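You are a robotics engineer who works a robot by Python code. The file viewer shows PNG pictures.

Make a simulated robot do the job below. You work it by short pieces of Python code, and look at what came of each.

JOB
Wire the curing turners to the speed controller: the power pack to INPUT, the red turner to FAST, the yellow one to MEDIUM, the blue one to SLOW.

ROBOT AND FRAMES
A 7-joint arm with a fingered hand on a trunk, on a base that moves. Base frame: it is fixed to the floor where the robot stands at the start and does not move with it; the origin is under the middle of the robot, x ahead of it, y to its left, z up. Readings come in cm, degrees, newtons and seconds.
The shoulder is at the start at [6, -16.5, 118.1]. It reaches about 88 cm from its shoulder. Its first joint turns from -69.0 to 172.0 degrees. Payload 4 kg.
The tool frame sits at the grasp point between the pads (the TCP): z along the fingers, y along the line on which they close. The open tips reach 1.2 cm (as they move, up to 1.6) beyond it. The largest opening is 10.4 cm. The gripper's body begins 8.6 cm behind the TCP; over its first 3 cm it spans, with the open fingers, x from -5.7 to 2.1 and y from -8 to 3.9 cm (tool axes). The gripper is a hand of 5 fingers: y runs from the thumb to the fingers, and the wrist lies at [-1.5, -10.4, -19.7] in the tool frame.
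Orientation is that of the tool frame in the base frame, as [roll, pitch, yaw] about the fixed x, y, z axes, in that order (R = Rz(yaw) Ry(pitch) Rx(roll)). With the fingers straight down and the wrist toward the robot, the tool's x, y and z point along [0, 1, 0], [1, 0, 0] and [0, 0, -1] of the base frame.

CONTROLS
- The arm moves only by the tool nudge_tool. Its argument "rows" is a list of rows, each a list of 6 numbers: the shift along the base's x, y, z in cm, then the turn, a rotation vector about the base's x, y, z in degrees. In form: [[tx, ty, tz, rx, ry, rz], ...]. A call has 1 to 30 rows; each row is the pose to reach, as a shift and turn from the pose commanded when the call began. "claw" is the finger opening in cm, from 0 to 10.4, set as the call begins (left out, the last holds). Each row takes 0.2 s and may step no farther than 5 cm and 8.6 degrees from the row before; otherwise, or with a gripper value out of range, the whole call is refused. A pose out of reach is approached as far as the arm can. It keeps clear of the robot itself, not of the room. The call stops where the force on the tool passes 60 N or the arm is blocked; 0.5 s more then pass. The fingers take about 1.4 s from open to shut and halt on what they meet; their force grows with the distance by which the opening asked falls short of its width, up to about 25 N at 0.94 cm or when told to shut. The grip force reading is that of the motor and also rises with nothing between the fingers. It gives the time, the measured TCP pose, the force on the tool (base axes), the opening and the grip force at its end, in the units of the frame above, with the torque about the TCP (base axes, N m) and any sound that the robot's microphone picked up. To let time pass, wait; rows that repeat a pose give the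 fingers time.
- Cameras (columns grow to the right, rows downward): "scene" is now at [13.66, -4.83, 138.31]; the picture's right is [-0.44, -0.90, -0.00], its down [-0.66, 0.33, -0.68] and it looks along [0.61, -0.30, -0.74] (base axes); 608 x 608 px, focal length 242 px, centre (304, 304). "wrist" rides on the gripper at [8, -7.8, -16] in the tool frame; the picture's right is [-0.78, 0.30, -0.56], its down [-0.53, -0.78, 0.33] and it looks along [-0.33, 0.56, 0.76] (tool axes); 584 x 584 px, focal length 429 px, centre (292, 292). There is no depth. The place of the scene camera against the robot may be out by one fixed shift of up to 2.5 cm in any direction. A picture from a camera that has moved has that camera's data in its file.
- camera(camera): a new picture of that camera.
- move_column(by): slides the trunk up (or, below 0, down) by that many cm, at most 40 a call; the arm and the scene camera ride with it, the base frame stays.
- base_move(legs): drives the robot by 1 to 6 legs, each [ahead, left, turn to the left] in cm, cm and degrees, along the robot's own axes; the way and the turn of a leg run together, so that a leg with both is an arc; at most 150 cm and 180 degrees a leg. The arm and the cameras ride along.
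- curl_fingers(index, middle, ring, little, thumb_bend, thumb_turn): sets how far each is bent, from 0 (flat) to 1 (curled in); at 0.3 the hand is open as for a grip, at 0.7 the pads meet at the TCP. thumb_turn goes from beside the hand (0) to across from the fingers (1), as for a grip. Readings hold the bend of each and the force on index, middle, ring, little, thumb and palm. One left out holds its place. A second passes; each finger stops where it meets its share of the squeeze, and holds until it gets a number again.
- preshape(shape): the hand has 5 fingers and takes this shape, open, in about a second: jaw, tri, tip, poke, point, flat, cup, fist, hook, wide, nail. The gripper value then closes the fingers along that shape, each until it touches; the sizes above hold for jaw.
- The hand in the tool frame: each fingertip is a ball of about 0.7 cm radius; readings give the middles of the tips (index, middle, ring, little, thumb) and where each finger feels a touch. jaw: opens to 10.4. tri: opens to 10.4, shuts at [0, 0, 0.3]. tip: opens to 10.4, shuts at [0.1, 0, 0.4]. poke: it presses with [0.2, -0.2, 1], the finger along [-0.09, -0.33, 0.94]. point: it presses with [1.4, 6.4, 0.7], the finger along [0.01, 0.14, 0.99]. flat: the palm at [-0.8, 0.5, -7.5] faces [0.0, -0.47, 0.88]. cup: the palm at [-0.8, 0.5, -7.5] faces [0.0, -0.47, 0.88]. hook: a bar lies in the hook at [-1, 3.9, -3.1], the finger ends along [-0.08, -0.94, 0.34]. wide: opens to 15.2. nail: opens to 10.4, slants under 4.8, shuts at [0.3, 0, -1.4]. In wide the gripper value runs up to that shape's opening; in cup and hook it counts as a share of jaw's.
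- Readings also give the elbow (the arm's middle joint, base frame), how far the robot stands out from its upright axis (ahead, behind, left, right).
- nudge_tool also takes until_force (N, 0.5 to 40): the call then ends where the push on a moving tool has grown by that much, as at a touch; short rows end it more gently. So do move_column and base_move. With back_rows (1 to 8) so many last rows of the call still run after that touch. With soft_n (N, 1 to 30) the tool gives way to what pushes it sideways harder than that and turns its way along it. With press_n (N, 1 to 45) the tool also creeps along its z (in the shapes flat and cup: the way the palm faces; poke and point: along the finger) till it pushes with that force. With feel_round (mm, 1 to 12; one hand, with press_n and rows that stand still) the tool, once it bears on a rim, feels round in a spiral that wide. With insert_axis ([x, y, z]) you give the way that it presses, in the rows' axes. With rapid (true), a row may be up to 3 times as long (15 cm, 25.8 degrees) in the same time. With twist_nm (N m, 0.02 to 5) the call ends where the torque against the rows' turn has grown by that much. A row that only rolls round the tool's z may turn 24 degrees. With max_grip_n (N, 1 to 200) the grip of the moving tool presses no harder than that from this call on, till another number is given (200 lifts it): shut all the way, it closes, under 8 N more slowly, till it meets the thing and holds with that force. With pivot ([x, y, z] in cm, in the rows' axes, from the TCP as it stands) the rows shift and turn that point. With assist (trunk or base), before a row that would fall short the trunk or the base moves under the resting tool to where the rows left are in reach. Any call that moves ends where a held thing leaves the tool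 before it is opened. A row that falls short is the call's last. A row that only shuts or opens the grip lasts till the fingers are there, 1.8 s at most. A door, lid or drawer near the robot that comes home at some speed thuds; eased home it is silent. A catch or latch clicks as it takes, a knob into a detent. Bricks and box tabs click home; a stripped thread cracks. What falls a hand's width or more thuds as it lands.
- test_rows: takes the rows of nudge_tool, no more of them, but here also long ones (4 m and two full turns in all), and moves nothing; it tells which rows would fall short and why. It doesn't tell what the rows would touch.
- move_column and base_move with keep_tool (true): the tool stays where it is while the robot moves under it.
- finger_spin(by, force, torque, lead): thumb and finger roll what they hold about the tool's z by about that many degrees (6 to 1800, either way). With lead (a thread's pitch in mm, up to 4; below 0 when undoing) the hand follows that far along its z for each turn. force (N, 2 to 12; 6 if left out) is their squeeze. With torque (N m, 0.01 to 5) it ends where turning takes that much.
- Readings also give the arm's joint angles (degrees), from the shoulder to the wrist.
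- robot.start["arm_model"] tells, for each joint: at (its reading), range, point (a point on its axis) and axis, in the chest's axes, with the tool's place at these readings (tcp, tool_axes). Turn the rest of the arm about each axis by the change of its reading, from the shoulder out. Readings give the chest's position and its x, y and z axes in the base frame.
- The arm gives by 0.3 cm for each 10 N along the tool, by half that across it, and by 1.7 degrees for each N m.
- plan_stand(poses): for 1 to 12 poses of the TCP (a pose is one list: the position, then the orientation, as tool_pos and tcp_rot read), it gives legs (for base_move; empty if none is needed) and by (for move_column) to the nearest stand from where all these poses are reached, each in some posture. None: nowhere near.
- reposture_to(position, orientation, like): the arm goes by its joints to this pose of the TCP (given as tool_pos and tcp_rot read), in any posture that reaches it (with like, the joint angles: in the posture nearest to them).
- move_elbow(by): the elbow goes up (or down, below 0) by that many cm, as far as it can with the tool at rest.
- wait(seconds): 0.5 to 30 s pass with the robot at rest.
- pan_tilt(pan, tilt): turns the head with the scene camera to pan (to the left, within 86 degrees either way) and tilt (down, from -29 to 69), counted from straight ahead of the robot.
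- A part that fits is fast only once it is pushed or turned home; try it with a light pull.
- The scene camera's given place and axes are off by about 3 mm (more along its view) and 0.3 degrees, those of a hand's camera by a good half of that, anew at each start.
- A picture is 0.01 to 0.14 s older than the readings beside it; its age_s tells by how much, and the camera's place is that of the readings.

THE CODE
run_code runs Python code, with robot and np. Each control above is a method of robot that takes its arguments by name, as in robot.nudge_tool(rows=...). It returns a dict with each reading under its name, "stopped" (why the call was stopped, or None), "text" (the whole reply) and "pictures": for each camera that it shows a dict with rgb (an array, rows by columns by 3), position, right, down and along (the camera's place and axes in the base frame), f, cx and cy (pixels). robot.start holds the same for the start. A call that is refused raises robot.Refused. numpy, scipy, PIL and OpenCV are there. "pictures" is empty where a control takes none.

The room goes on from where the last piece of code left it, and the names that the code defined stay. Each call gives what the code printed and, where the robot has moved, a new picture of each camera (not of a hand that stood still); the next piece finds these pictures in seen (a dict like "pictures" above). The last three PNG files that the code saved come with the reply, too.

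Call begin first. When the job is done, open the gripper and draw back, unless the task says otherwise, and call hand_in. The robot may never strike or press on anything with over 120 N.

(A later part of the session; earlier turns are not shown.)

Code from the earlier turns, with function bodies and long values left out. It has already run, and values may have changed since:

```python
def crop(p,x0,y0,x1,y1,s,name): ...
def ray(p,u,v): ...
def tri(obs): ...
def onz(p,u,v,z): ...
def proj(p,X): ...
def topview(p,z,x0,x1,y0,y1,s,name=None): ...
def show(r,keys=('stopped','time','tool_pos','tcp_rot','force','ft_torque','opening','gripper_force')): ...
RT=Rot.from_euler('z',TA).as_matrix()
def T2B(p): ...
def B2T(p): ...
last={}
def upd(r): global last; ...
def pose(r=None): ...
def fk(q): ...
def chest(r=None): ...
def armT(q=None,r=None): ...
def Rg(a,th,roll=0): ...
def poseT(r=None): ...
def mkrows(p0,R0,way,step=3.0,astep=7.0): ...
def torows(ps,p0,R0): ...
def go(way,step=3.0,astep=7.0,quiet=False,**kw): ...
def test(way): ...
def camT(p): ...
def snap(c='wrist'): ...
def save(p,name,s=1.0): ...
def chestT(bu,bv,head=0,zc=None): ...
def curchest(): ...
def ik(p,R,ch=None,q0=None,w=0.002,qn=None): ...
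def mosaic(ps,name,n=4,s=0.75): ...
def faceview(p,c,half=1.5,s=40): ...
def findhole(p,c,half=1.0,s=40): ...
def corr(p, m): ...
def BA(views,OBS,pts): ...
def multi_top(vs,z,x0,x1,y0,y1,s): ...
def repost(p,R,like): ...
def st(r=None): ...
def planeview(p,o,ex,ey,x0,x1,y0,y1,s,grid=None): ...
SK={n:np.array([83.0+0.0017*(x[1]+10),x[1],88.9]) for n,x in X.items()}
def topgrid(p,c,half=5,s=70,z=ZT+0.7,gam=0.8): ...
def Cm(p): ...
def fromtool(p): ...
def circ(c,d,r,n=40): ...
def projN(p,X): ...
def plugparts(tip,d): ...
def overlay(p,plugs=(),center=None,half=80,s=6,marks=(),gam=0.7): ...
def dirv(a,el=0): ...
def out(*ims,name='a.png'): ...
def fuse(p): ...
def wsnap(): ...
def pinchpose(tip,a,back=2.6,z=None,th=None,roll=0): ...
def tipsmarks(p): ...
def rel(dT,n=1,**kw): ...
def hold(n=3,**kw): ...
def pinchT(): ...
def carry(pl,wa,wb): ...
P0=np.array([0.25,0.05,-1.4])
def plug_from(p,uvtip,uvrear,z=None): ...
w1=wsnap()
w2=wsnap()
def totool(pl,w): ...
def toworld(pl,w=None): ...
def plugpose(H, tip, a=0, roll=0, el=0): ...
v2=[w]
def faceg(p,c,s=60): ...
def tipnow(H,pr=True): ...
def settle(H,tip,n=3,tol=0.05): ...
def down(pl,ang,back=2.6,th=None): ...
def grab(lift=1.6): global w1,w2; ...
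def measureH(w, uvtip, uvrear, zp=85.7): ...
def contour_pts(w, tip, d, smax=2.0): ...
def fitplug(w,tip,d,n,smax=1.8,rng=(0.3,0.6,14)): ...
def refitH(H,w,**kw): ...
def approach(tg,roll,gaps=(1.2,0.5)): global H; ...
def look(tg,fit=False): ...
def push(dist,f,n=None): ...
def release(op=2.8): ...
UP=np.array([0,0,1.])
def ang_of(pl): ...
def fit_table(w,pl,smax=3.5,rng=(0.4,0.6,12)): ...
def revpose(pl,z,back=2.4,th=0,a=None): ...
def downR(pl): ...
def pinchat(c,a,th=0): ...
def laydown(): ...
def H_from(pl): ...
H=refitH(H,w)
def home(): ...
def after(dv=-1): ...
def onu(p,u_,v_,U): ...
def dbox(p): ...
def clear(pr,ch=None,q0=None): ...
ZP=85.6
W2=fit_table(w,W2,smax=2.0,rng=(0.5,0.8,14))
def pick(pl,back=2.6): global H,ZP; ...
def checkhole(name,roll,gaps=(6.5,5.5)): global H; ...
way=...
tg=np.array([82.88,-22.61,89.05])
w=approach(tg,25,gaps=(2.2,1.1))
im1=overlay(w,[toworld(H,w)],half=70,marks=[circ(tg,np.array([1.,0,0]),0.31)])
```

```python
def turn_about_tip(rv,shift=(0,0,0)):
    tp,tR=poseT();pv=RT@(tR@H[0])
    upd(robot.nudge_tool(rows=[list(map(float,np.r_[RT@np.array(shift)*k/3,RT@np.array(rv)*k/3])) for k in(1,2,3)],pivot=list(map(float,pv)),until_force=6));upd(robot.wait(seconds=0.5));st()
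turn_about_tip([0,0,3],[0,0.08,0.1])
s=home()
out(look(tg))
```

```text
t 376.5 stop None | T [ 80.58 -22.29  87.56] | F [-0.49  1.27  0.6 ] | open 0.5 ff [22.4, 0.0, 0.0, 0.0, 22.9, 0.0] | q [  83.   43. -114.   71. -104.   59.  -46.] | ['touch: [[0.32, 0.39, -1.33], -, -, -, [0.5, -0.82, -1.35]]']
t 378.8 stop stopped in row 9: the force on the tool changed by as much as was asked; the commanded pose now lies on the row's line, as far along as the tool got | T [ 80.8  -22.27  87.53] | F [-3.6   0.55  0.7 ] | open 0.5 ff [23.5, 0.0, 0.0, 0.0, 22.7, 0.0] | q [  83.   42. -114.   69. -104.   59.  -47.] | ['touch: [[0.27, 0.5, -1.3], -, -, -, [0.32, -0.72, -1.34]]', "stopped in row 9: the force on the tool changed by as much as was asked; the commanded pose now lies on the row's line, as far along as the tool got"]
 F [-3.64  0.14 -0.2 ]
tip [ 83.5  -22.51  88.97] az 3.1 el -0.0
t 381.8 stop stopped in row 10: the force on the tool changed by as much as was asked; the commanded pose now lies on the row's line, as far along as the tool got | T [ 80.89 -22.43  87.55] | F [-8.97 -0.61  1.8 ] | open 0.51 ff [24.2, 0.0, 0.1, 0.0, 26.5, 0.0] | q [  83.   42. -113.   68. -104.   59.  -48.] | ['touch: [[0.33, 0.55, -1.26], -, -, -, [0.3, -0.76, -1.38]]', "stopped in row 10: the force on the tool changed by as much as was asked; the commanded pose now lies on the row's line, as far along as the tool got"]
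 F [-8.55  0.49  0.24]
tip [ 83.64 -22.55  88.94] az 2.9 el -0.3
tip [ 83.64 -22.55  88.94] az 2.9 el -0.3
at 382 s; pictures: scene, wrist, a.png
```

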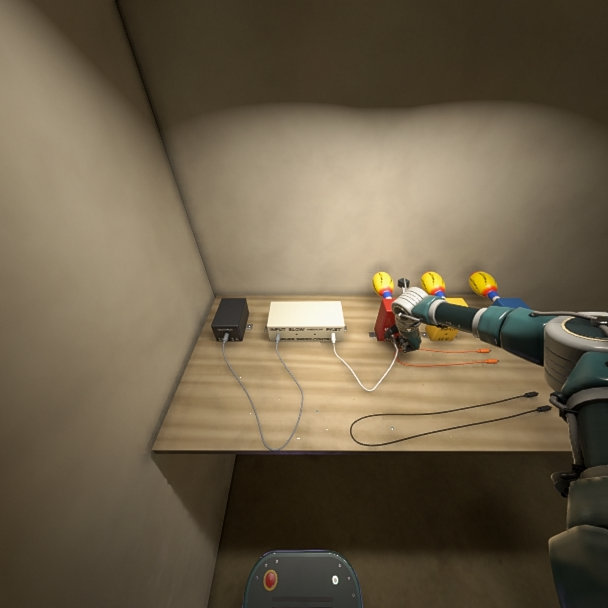

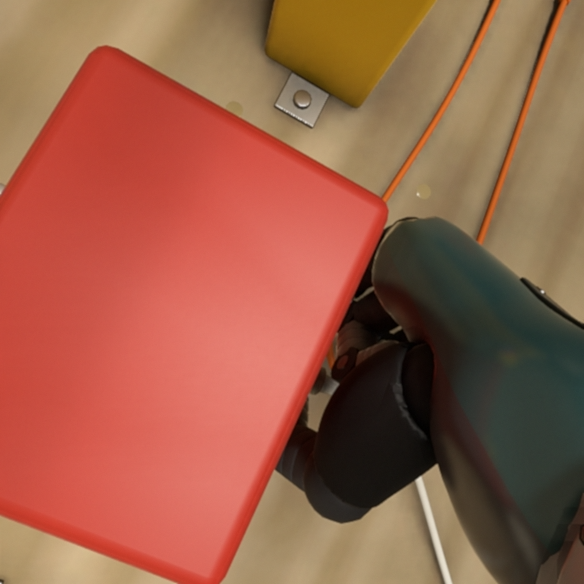

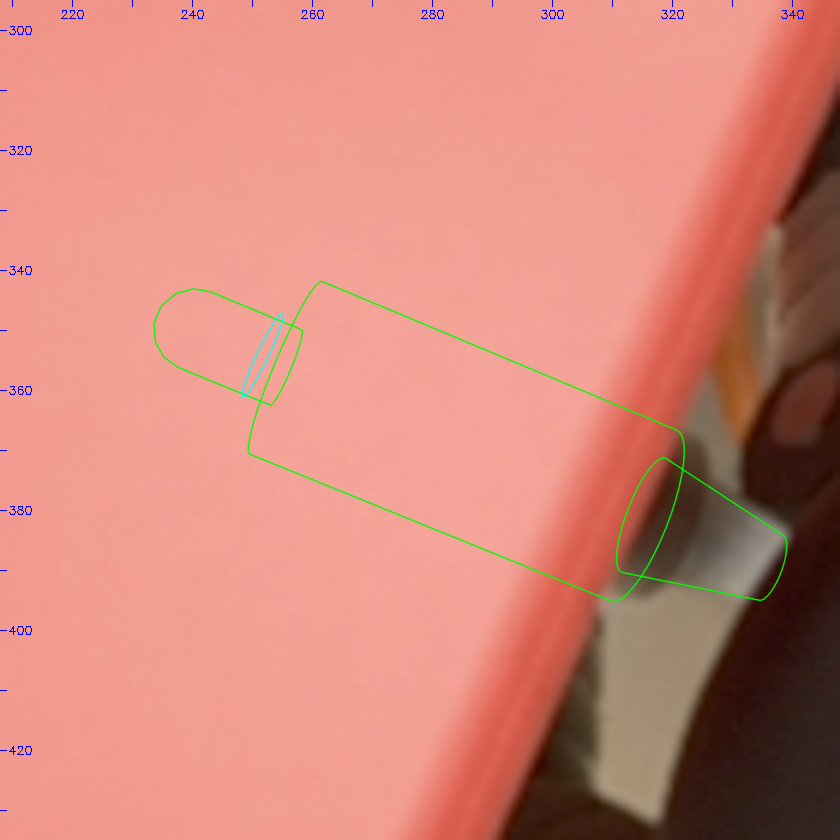

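```python
rel([0,0,0.08],1)
s=push(0.9,13);tipnow(H)
if s: w=after(-1)
else: out(look(tg))
```

```text
t 385.0 stop None | T [ 81.24 -22.37  87.67] | F [-17.35   0.75   0.9 ] | open 0.52 ff [24.0, 0.1, 0.1, 0.0, 25.5, 0.0] | q [  82.   41. -113.   66. -103.   59.  -49.] | ['touch: [[0.29, 0.46, -1.33], -, -, -, [0.16, -0.7, -1.32]]']
 F [-18.53   1.06   0.66]
tip [ 83.97 -22.56  89.03] az 2.8 el -0.4
tip [ 83.97 -22.56  89.03] az 2.8 el -0.4
at 386 s; pictures: scene, wrist, a.png
```

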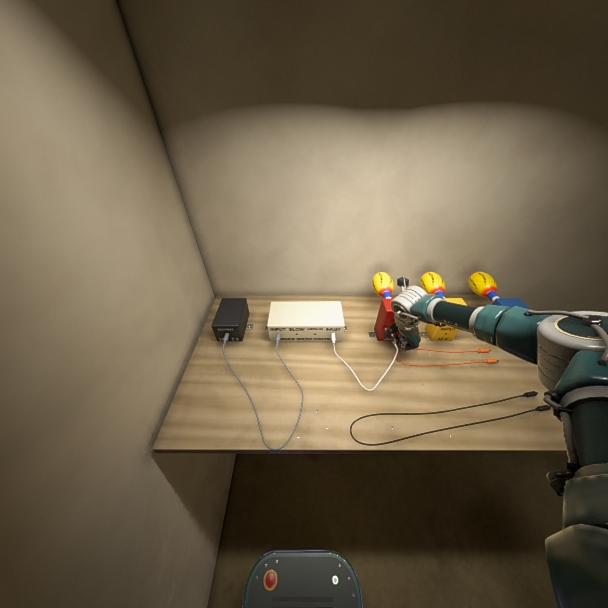

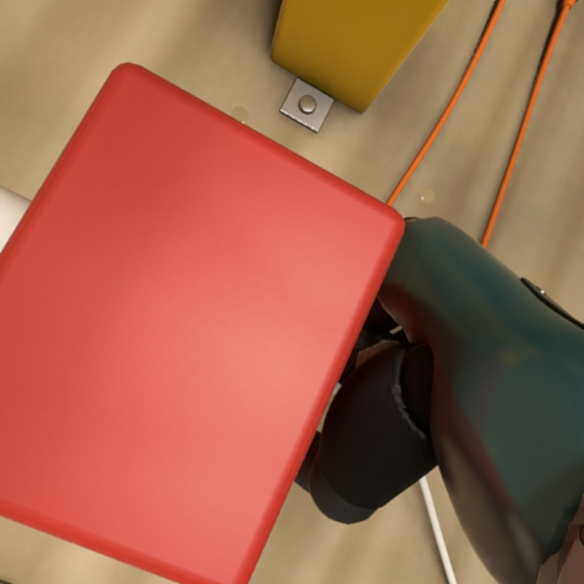

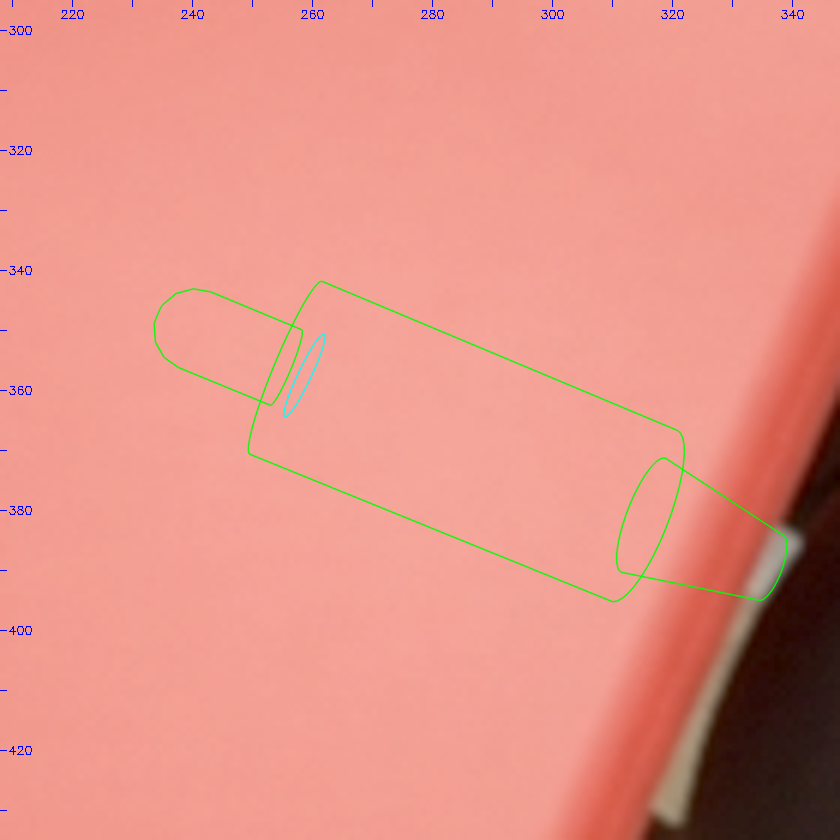

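```python
s=push(0.5,7);tipnow(H)
if s: w=after(-1)
else: out(look(tg))
```

```text
t 386.9 stop None | T [ 81.67 -22.42  87.72] | F [-23.27   1.62   1.3 ] | open 0.53 ff [22.8, 0.0, 0.0, 0.1, 27.9, 0.0] | q [  82.   40. -113.   65. -102.   59.  -50.] | ['touch: [[0.28, 0.52, -1.27], -, -, -, [-0.22, -0.65, -1.4]]']
 F [-22.76   0.81   1.99]
tip [ 84.33 -22.58  89.06] az 2.9 el -0.3
tip [ 84.33 -22.58  89.06] az 2.9 el -0.3
at 387 s; pictures: scene, wrist, a.png
```

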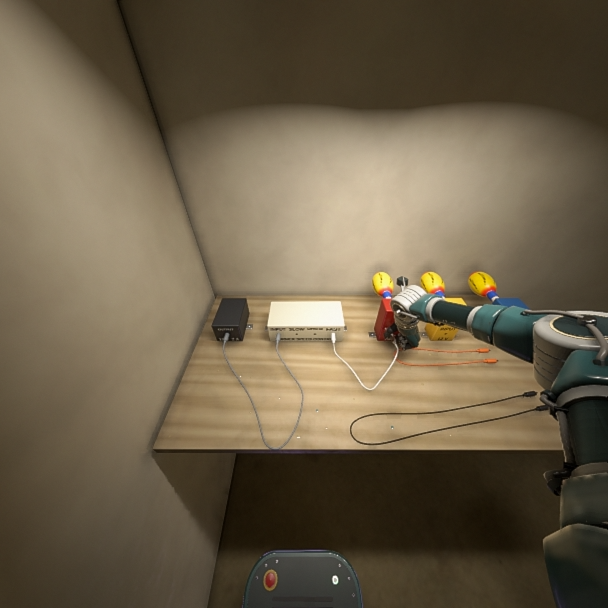

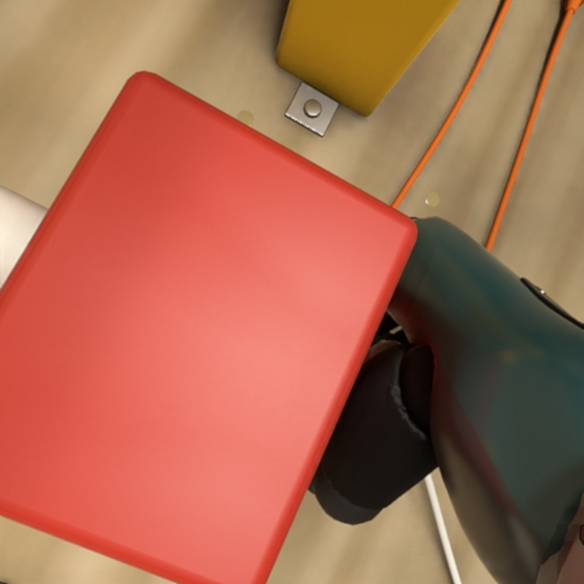

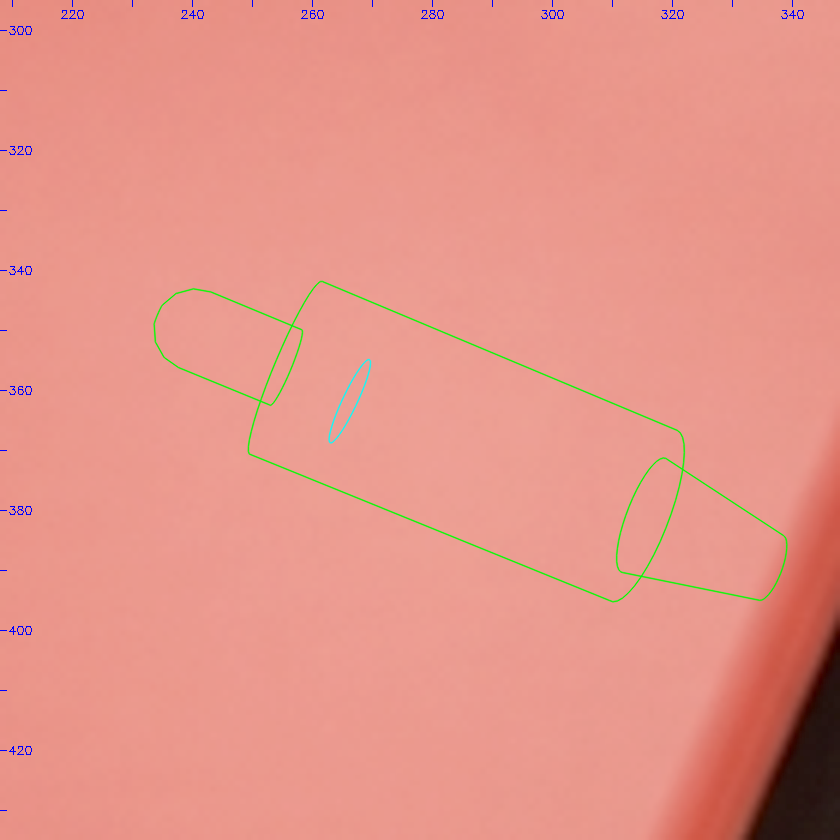

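```python
def unload(lim=-2):
    for i in range(14):
        F=B2T(last.get('mean force',last['force']))
        if F[0]>lim: break
        rel([-0.25 if F[0]<-8 else -0.1,0,0],1);upd(robot.wait(seconds=0.5))
    st();tipnow(H);print(last['ft_torque'])
unload()
im1=look(tg)
turn_about_tip([0,0,-4]);print(last['ft_torque'])
out(im1,look(tg))
```

```text
t 393.0 stop None | T [ 81.39 -22.28  87.75] | F [-0.95 -2.25 -1.8 ] | open 0.49 ff [25.6, 0.0, 0.0, 0.0, 22.2, 0.1] | q [  83.   42. -113.   68. -104.   59.  -48.] | ['touch: [[0.33, 0.54, -1.25], -, -, -, [-0.03, -0.67, -1.35]]']
tip [ 84.07 -22.55  89.14] az 3.1 el -0.2
[0.1, 0.0, -0.04]
tip [ 84.07 -22.55  89.14] az 3.1 el -0.2
t 394.4 stop None | T [ 81.38 -22.19  87.8 ] | F [-1.03 -3.12 -1.43] | open 0.49 ff [25.7, 0.0, 0.0, 0.0, 21.8, 0.0] | q [  83.   41. -113.   68. -104.   60.  -44.] | ['touch: [[0.34, 0.48, -1.23], -, -, -, [-0.06, -0.77, -1.35]]']
[0.04, 0.02, -0.06]
tip [ 84.13 -22.58  89.18] az -0.8 el 0.0
at 394 s; pictures: scene, wrist, a.png
```

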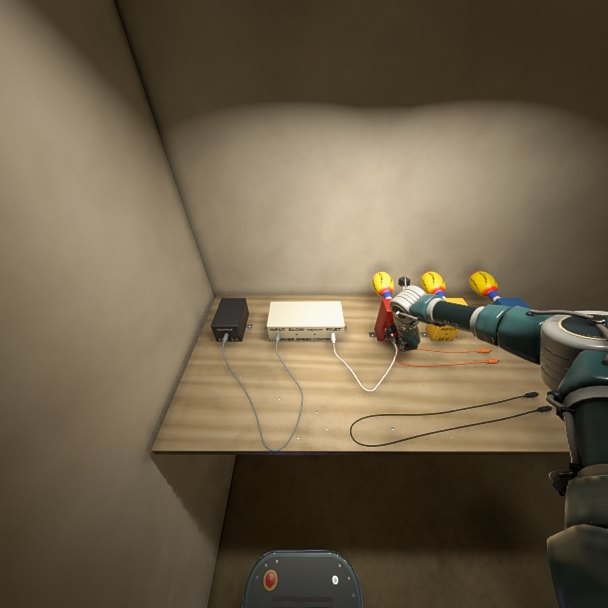

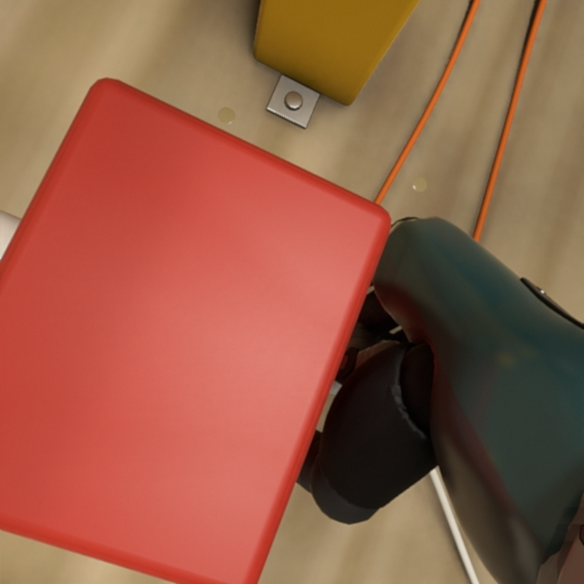

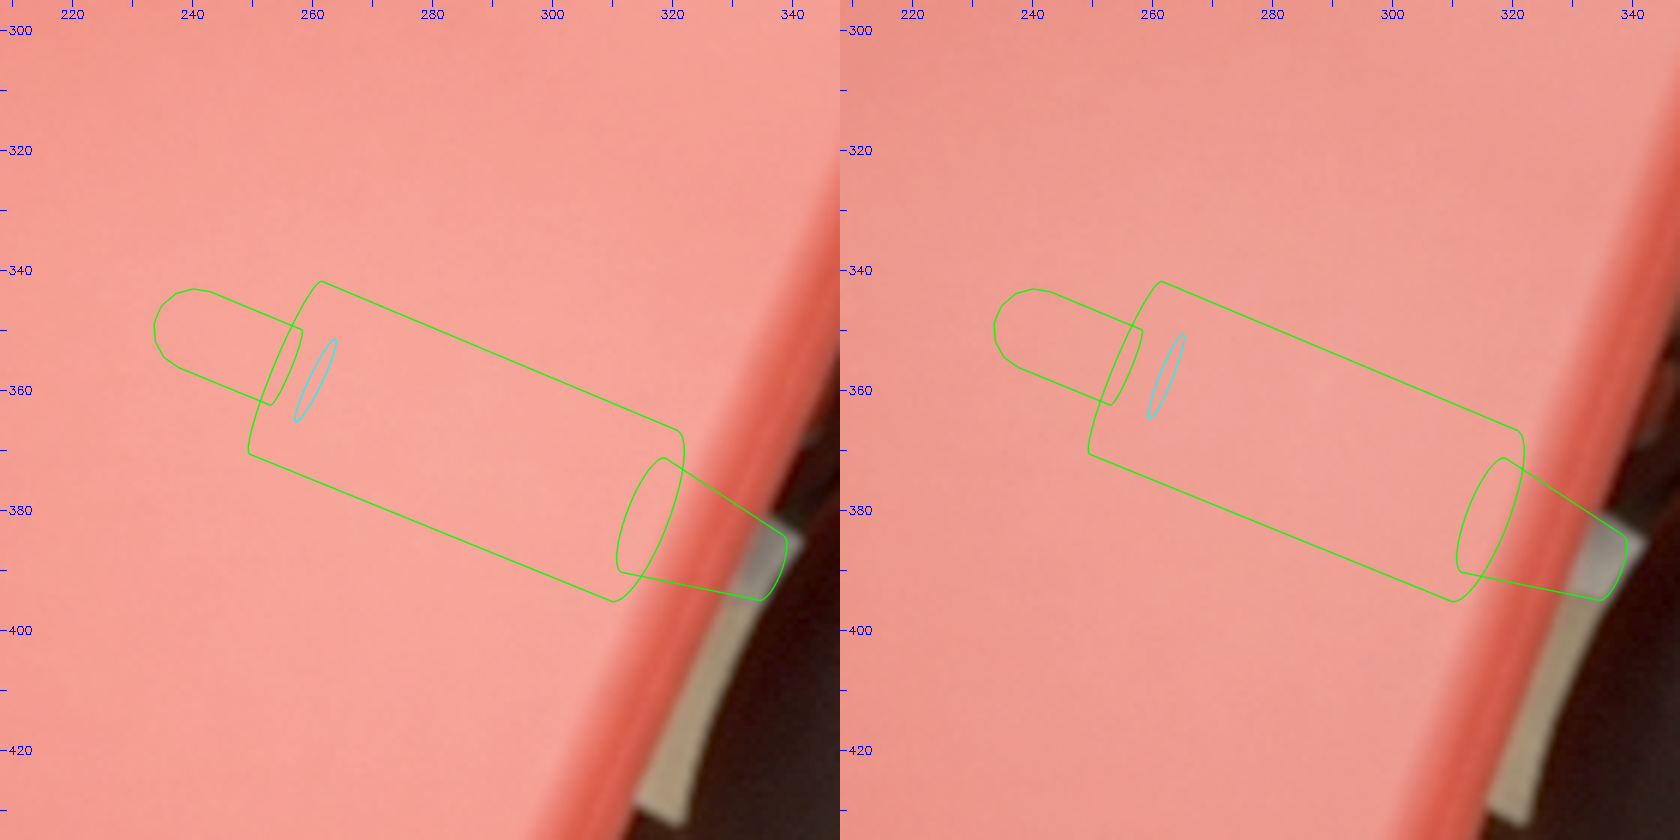

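```python
rel([0,-0.15,-0.1],2);upd(robot.wait(seconds=0.5));st()
hold(5,claw=2.8);st()
tp,tR=poseT();rel(-tR[:,2]*3.5+np.array([-0.3,0,0]),5,until_force=4);st()
rel([-7,0,1],4);st()
w=wsnap()
out(overlay(w,[(tg+[0.97,0,0],np.array([1.,0,0]))],half=70))
```

```text
t 395.8 stop None | T [ 81.38 -22.25  87.73] | F [-1.5  -0.68 -0.24] | open 0.49 ff [25.5, 0.1, 0.0, 0.1, 23.3, 0.0] | q [  83.   41. -113.   68. -104.   60.  -44.] | ['touch: [[0.33, 0.53, -1.16], -, -, -, [-0.01, -0.73, -1.32]]']
t 397.7 stop None | T [ 81.52 -22.15  87.62] | F [-0.23 -0.38  0.11] | open 2.89 ff [0.0, 0.1, 0.1, 0.0, 0.1, 0.1] | q [  83.   41. -113.   67. -104.   60.  -44.] | []
t 399.5 stop None | T [ 80.26 -23.61  90.78] | F [-0.72 -0.46  0.4 ] | open 2.89 ff [0.1, 0.1, 0.0, 0.0, 0.0, 0.1] | q [  86.   46. -113.   74. -104.   63.  -44.] | []
t 400.8 stop None | T [ 73.32 -23.87  91.85] | F [-0.69  0.36  1.4 ] | open 2.89 ff [0.0, 0.0, 0.0, 0.0, 0.1, 0.0] | q [  89.   56. -114.   92. -111.   66.  -35.] | []
at 401 s; pictures: scene, wrist, a.png
```

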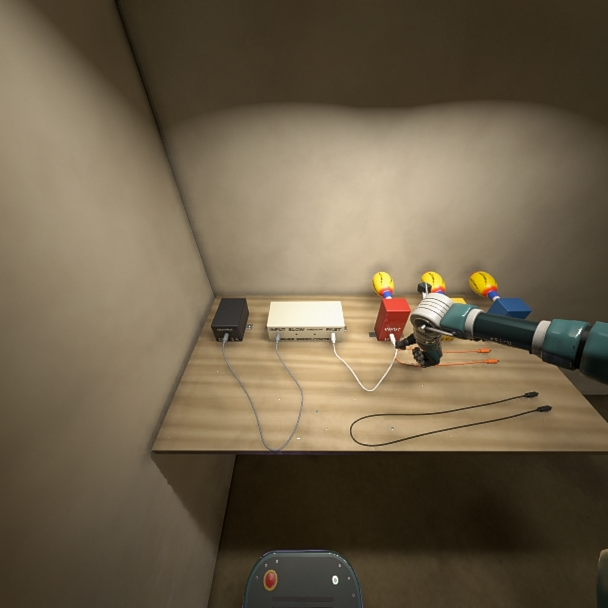

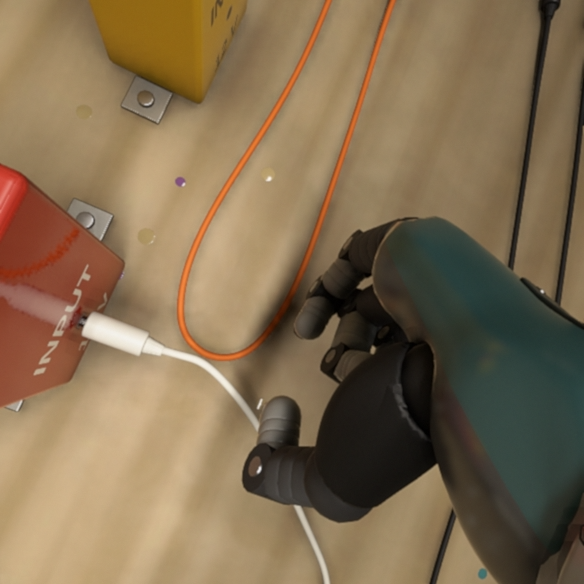

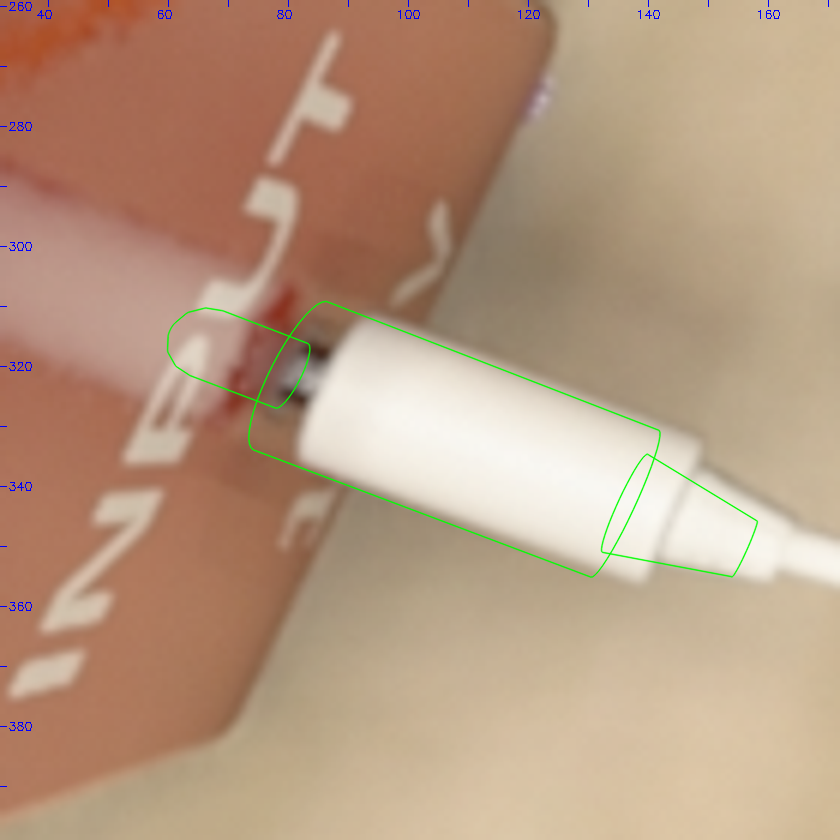

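```python
pl=fitplug(w,tg+[0.55,0,0],np.array([1.,0,0]),UP,smax=3.5,rng=(0.15,0.3,5));print(pl[0],ang_of(pl))
H=(np.array([3.0,-0.38,-0.64]),np.array([0.961,-0.095,0.26]))
tip0=np.array([83.43,-22.63,89.03])
p_,R_=plugpose(H,tip0,0,25)
go([(p_-R_[:,2]*3.5-[2,0,0],R_),(p_-R_[:,2]*3.5,R_)],step=1.5,astep=4,until_force=4)
go([(p_,R_)],step=0.5,until_force=3);hold(2);t,d,w=settle(H,tip0)
im1=look(tg)
hold(6,claw=0,max_grip_n=5);st()
for g in (12,20,30): hold(5,claw=0,max_grip_n=g)
st();print(last['ft_torque'])
out(im1,look(tg))
```

```text
[ 83.46 -22.63  89.05] 0.6629790380658435
t 403.8 stop None | T [ 79.64 -23.24  90.71] | F [-0.64 -0.34  1.3 ] | open 2.89 ff [0.0, 0.1, 0.0, 0.0, 0.0, 0.0] | q [  85.   46. -111.   74. -104.   65.  -42.] | []
t 405.7 stop None | T [ 80.77 -22.11  87.6 ] | F [ 0.81 -0.44  0.4 ] | open 2.89 ff [0.0, 0.1, 0.1, 0.0, 0.1, 0.0] | q [  82.   41. -111.   68. -104.   63.  -42.] | []
tip [ 83.42 -22.51  89.05] az -0.1 el -0.0
tip [ 83.42 -22.51  89.05] az -0.1 el -0.0
t 411.6 stop None | T [ 80.68 -22.1   87.77] | F [-0.35 -0.04  0.16] | open 0.83 ff [4.8, 0.0, 0.1, 0.1, 4.9, 0.0] | q [  82.   41. -111.   68. -105.   63.  -42.] | ['touch: [[0.28, 0.52, -1.34], -, -, -, [0.29, -0.64, -1.39]]']
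t 414.9 stop None | T [ 80.69 -22.14  87.77] | F [-1.2  -0.87  0.34] | open 0.5 ff [23.0, 0.0, 0.1, 0.0, 21.4, 0.1] | q [  82.   41. -111.   68. -105.   63.  -42.] | ['touch: [[0.32, 0.47, -1.35], -, -, -, [0.28, -0.87, -1.37]]']
[0.03, -0.01, -0.01]
tip [ 83.41 -22.56  89.06] az -0.1 el -0.1
at 415 s; pictures: scene, wrist, a.png
```

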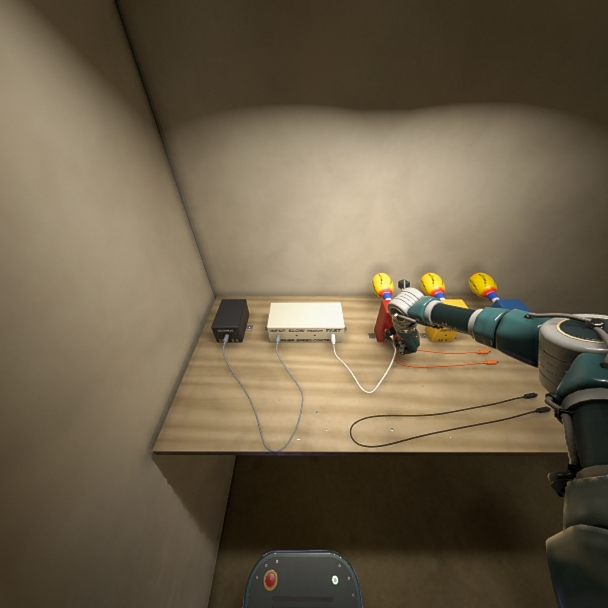

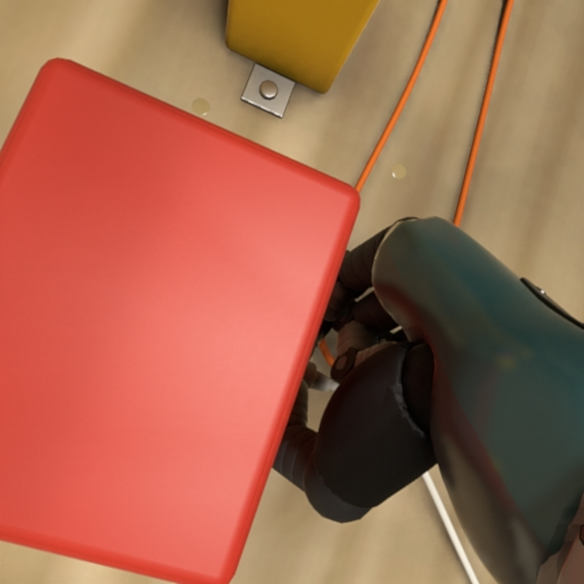

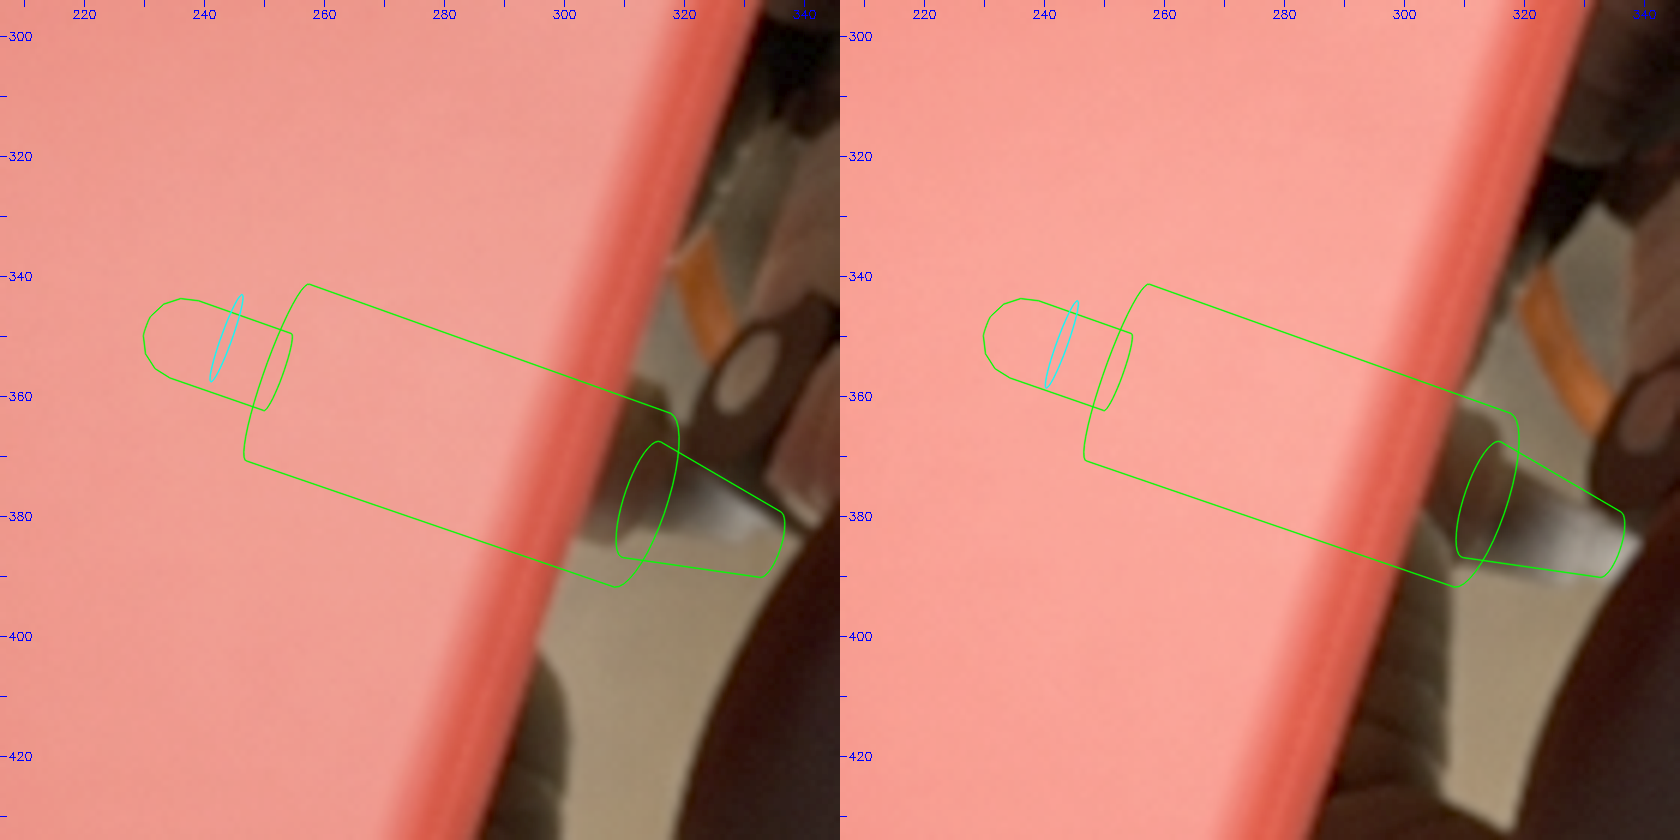

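```python
rel([0,-0.1,0.03],1)
s=push(1.7,18);tipnow(H);print(last['ft_torque'])
if s: w=after(-1)
else: out(look(tg))
```

```text
t 418.9 stop stopped in row 16: the force on the tool changed by as much as was asked; the commanded pose now lies on the row's line, as far along as the tool got | T [ 81.22 -22.31  87.54] | F [-8.07 -0.52  0.7 ] | open 0.49 ff [23.6, 0.0, 0.0, 0.0, 24.8, 0.0] | q [  81.   40. -111.   65. -104.   63.  -43.] | ['touch: [[0.32, 0.41, -1.32], -, -, -, [0.15, -0.76, -1.29]]', 'heard: snap', "stopped in row 16: the force on the tool changed by as much as was asked; the commanded pose now lies on the row's line, as far along as the tool got"]
 F [-7.49 -1.06  0.89]
tip [ 84.01 -22.73  88.92] az -0.3 el -0.4
[-0.01, -0.06, -0.09]
t 422.2 stop None | T [ 81.01 -22.25  87.71] | F [ 0.93 -2.25 -0.17] | open 0.47 ff [24.9, 0.0, 0.0, 0.1, 22.5, 0.0] | q [  81.   41. -111.   67. -104.   63.  -43.] | ['touch: [[0.3, 0.57, -1.28], -, -, -, [0.13, -0.87, -1.36]]']
tip [ 83.84 -22.6   89.01] az 0.1 el -0.4
t 424.5 stop None | T [ 81.15 -22.09  87.66] | F [ 0.43 -0.53  0.21] | open 2.89 ff [0.0, 0.0, 0.1, 0.1, 0.0, 0.1] | q [  81.   41. -111.   66. -104.   63.  -43.] | []
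t 426.5 stop None | T [ 79.98 -23.45  90.84] | F [ 0.55 -0.19 -0.2 ] | open 2.89 ff [0.0, 0.0, 0.0, 0.0, 0.1, 0.0] | q [  85.   45. -110.   72. -104.   66.  -43.] | []
t 427.8 stop None | T [ 72.93 -24.56  93.92] | F [-0.17 -0.65 -0.5 ] | open 2.89 ff [0.0, 0.0, 0.0, 0.1, 0.0, 0.0] | q [  89.   58. -111.   93. -109.   70.  -36.] | []
at 428 s; pictures: scene, wrist, a.png
```

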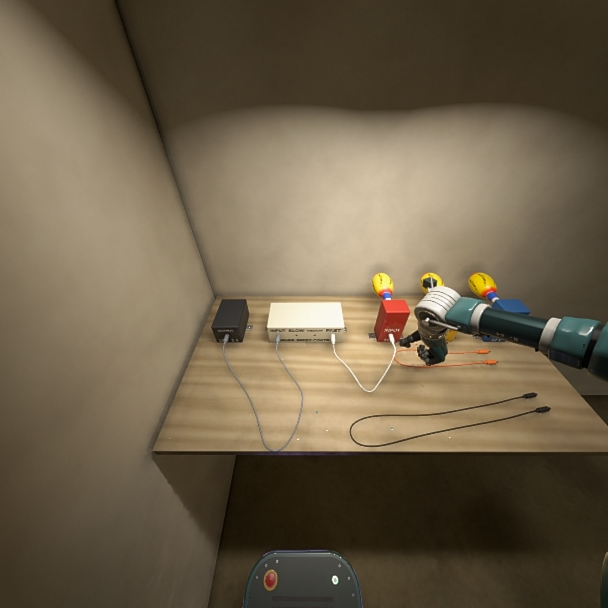

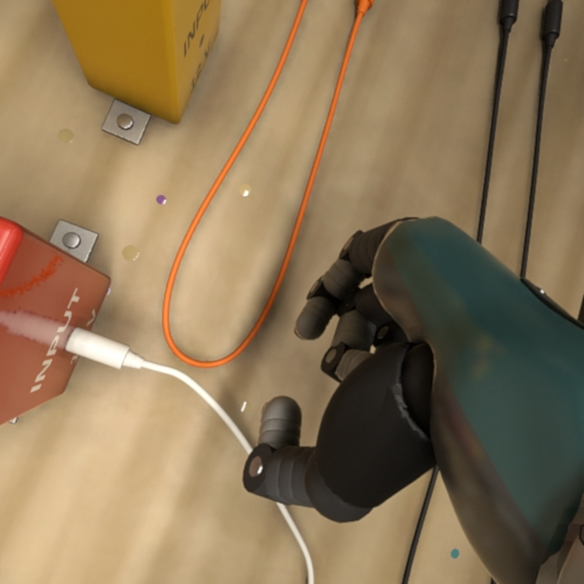

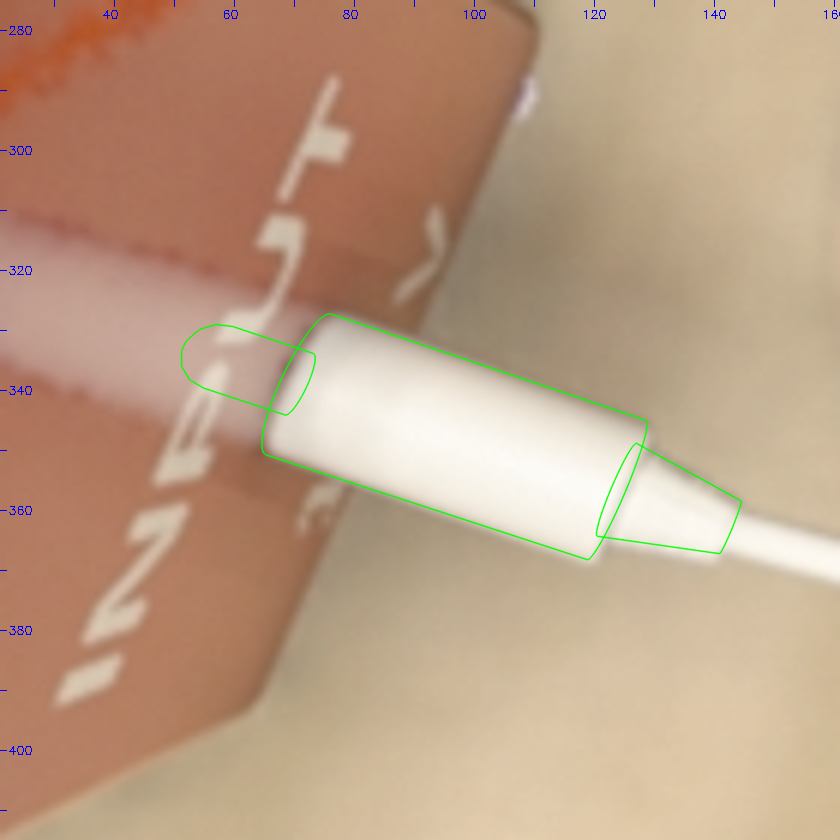

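```python
go([pinchat([68,-24,100],20,10),pinchat([66,-30,100],70,0)],step=2,astep=6)
a=snap();upd(robot.wait(seconds=0.7));b=snap();upd(robot.wait(seconds=0.7));c=snap()
mosaic([a,b,c],'a.png',3,1.0)
r=upd(robot.base_move(legs=[[0,-25,0]]));st();print(B2T(r['robot x, y, heading'][:2]+[0]),r['robot x, y, heading'])
```

```text
t 431.5 stop None | T [ 65.69 -30.3   98.52] | F [ 0.61  0.03 -0.2 ] | open 2.89 ff [0.0, 0.0, 0.0, 0.0, 0.0, 0.0] | q [ 104.   81. -124.  115. -134.   53. -108.] | []
t 435.3 stop None | T [ 65.59 -54.87  98.62] | F [-0.74 -0.36 -0.6 ] | open 2.89 ff [0.0, 0.0, 0.0, 0.0, 0.0, 0.0] | q [ 104.   81. -123.  115. -134.   54. -108.] | []
[ 16.07 -17.94   0.  ] [11.92, -20.93, -12.3]
at 435 s; pictures: scene, wrist, a.png
```

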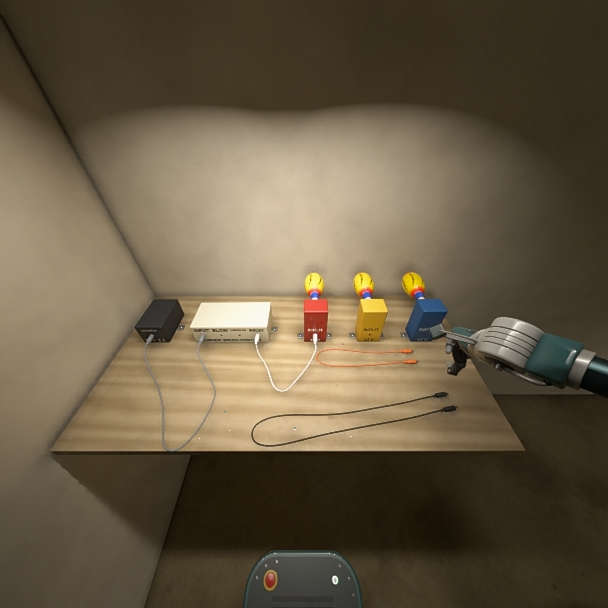

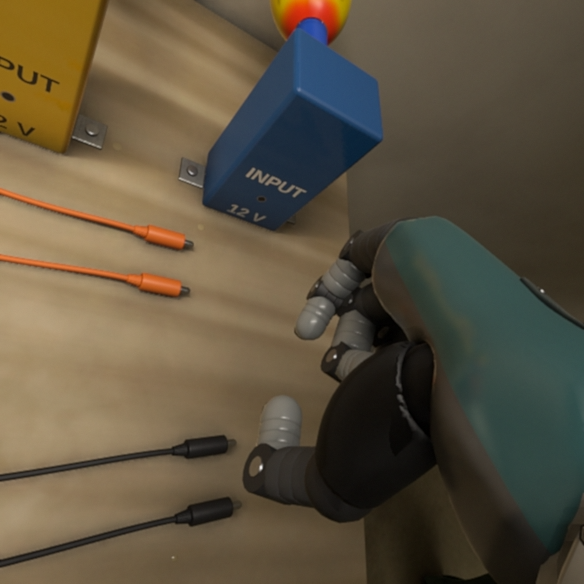

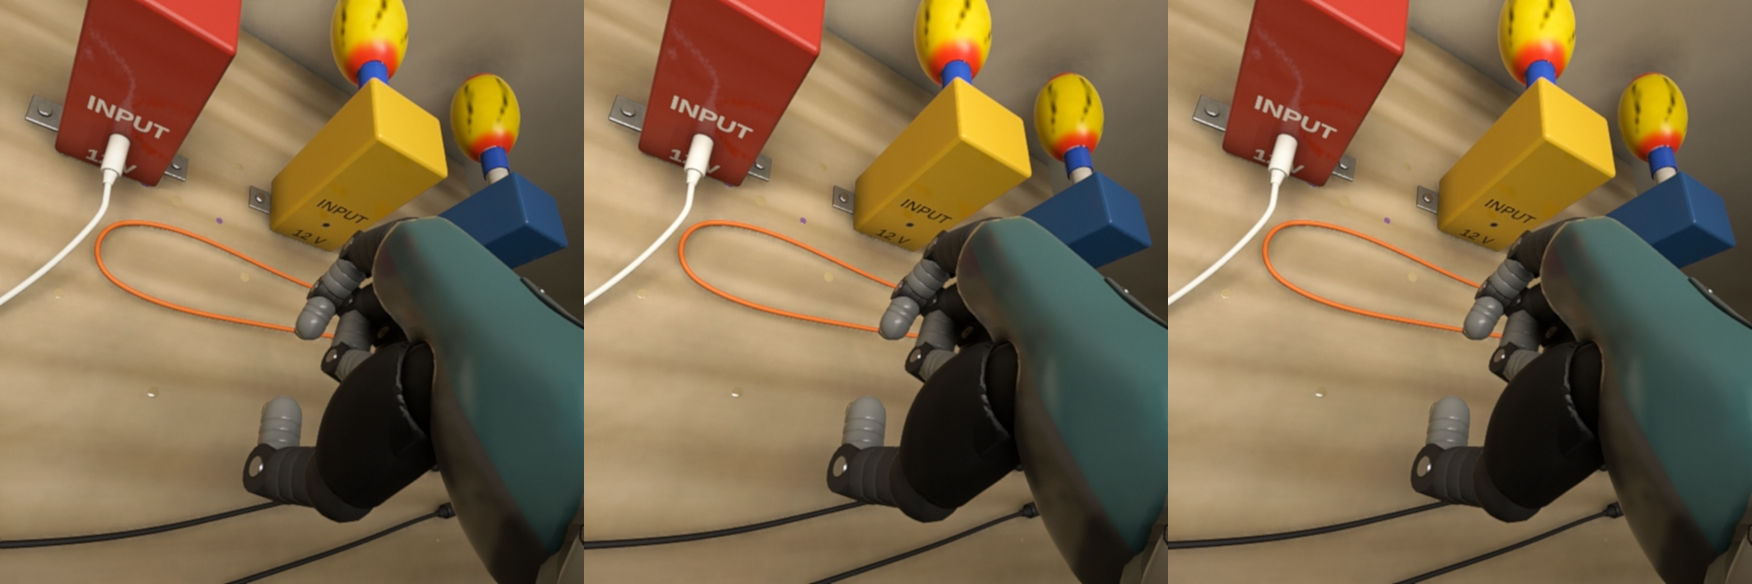

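```python
w=wsnap()
print(findhole(w,SK['blue']),findhole(w,SK['yel']))
O1,_=plug_from(w,(193,245.5),(135,231));O2,_=plug_from(w,(190,292),(129,280));K1,_=plug_from(w,(236,443),(173,451));K2,_=plug_from(w,(242,504),(176,519))
O1,O2,K1,K2=[fit_table(w,p) for p in(O1,O2,K1,K2)]
out(overlay(w,[O1,O2],half=70,center=(160,262)),overlay(w,[K1,K2],half=70,center=(205,480)))
def revpose(pl,z,back=2.3,th=0,side=0,da=0):
    a0=ang_of(pl);c=np.array(pl[0])-back*dirv(a0);c[2]=z;R=Rg(a0+180+da,th);return c-R@P0-side*R[:,1],R
def downR(pl,**kw):
    go(revpose(pl,86.9,**kw),step=0.5,until_force=3,quiet=True)
    if last['stopped']: st();return False
    rel([0,0,-1.5],15,until_force=3);st();print('pinch',pinchT())
    return pinchT()[2]<86.0
clear(revpose(O2,85.8))
print(test([revpose(O2,92),revpose(O2,85.8),pinchat([67,-50,87],90)]).split('\n')[0])
go([revpose(O2,93,side=0.42),revpose(O2,88.5,side=0.42)],step=1.5,astep=5,claw=2.4)
```

```text
(array([ 82.92, -58.7 ,  88.86]), array([261.77, 199.08]), 0.8889472484588623) (array([ 82.95, -40.6 ,  88.86]), array([ 8.09, 96.78]), 0.9852643013000488)
plug [ 78.62 -54.47  85.6 ] len 4.52 ang -86.4
plug [ 74.61 -54.67  85.6 ] len 4.5 ang -86.8
plug [ 64.01 -59.33  85.6 ] len 4.59 ang -80.5
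plug [ 60.1  -60.06  85.6 ] len 4.64 ang -80.2
plug [ 78.69 -54.52  85.6 ] -85.1
plug [ 74.64 -54.71  85.6 ] -86.0
plug [ 64.02 -59.35  85.6 ] -80.3
plug [ 60.11 -60.02  85.6 ] -80.0
q [  66.   62.  -99.   81. -123.   25. -142.] err 0.0 margin 30 wrist 13.6 fore 19.6 cam 14.7 palm 6.5
every row is in reach
t 437.9 stop None | T [ 74.24 -52.78  87.06] | F [ 0.2  -0.47 -0.7 ] | open 2.38 ff [0.0, 0.1, 0.0, 0.2, 0.1, 0.0] | q [  89.   61. -126.   86. -123.   22. -130.] | []
at 438 s; pictures: scene, wrist, a.png
```

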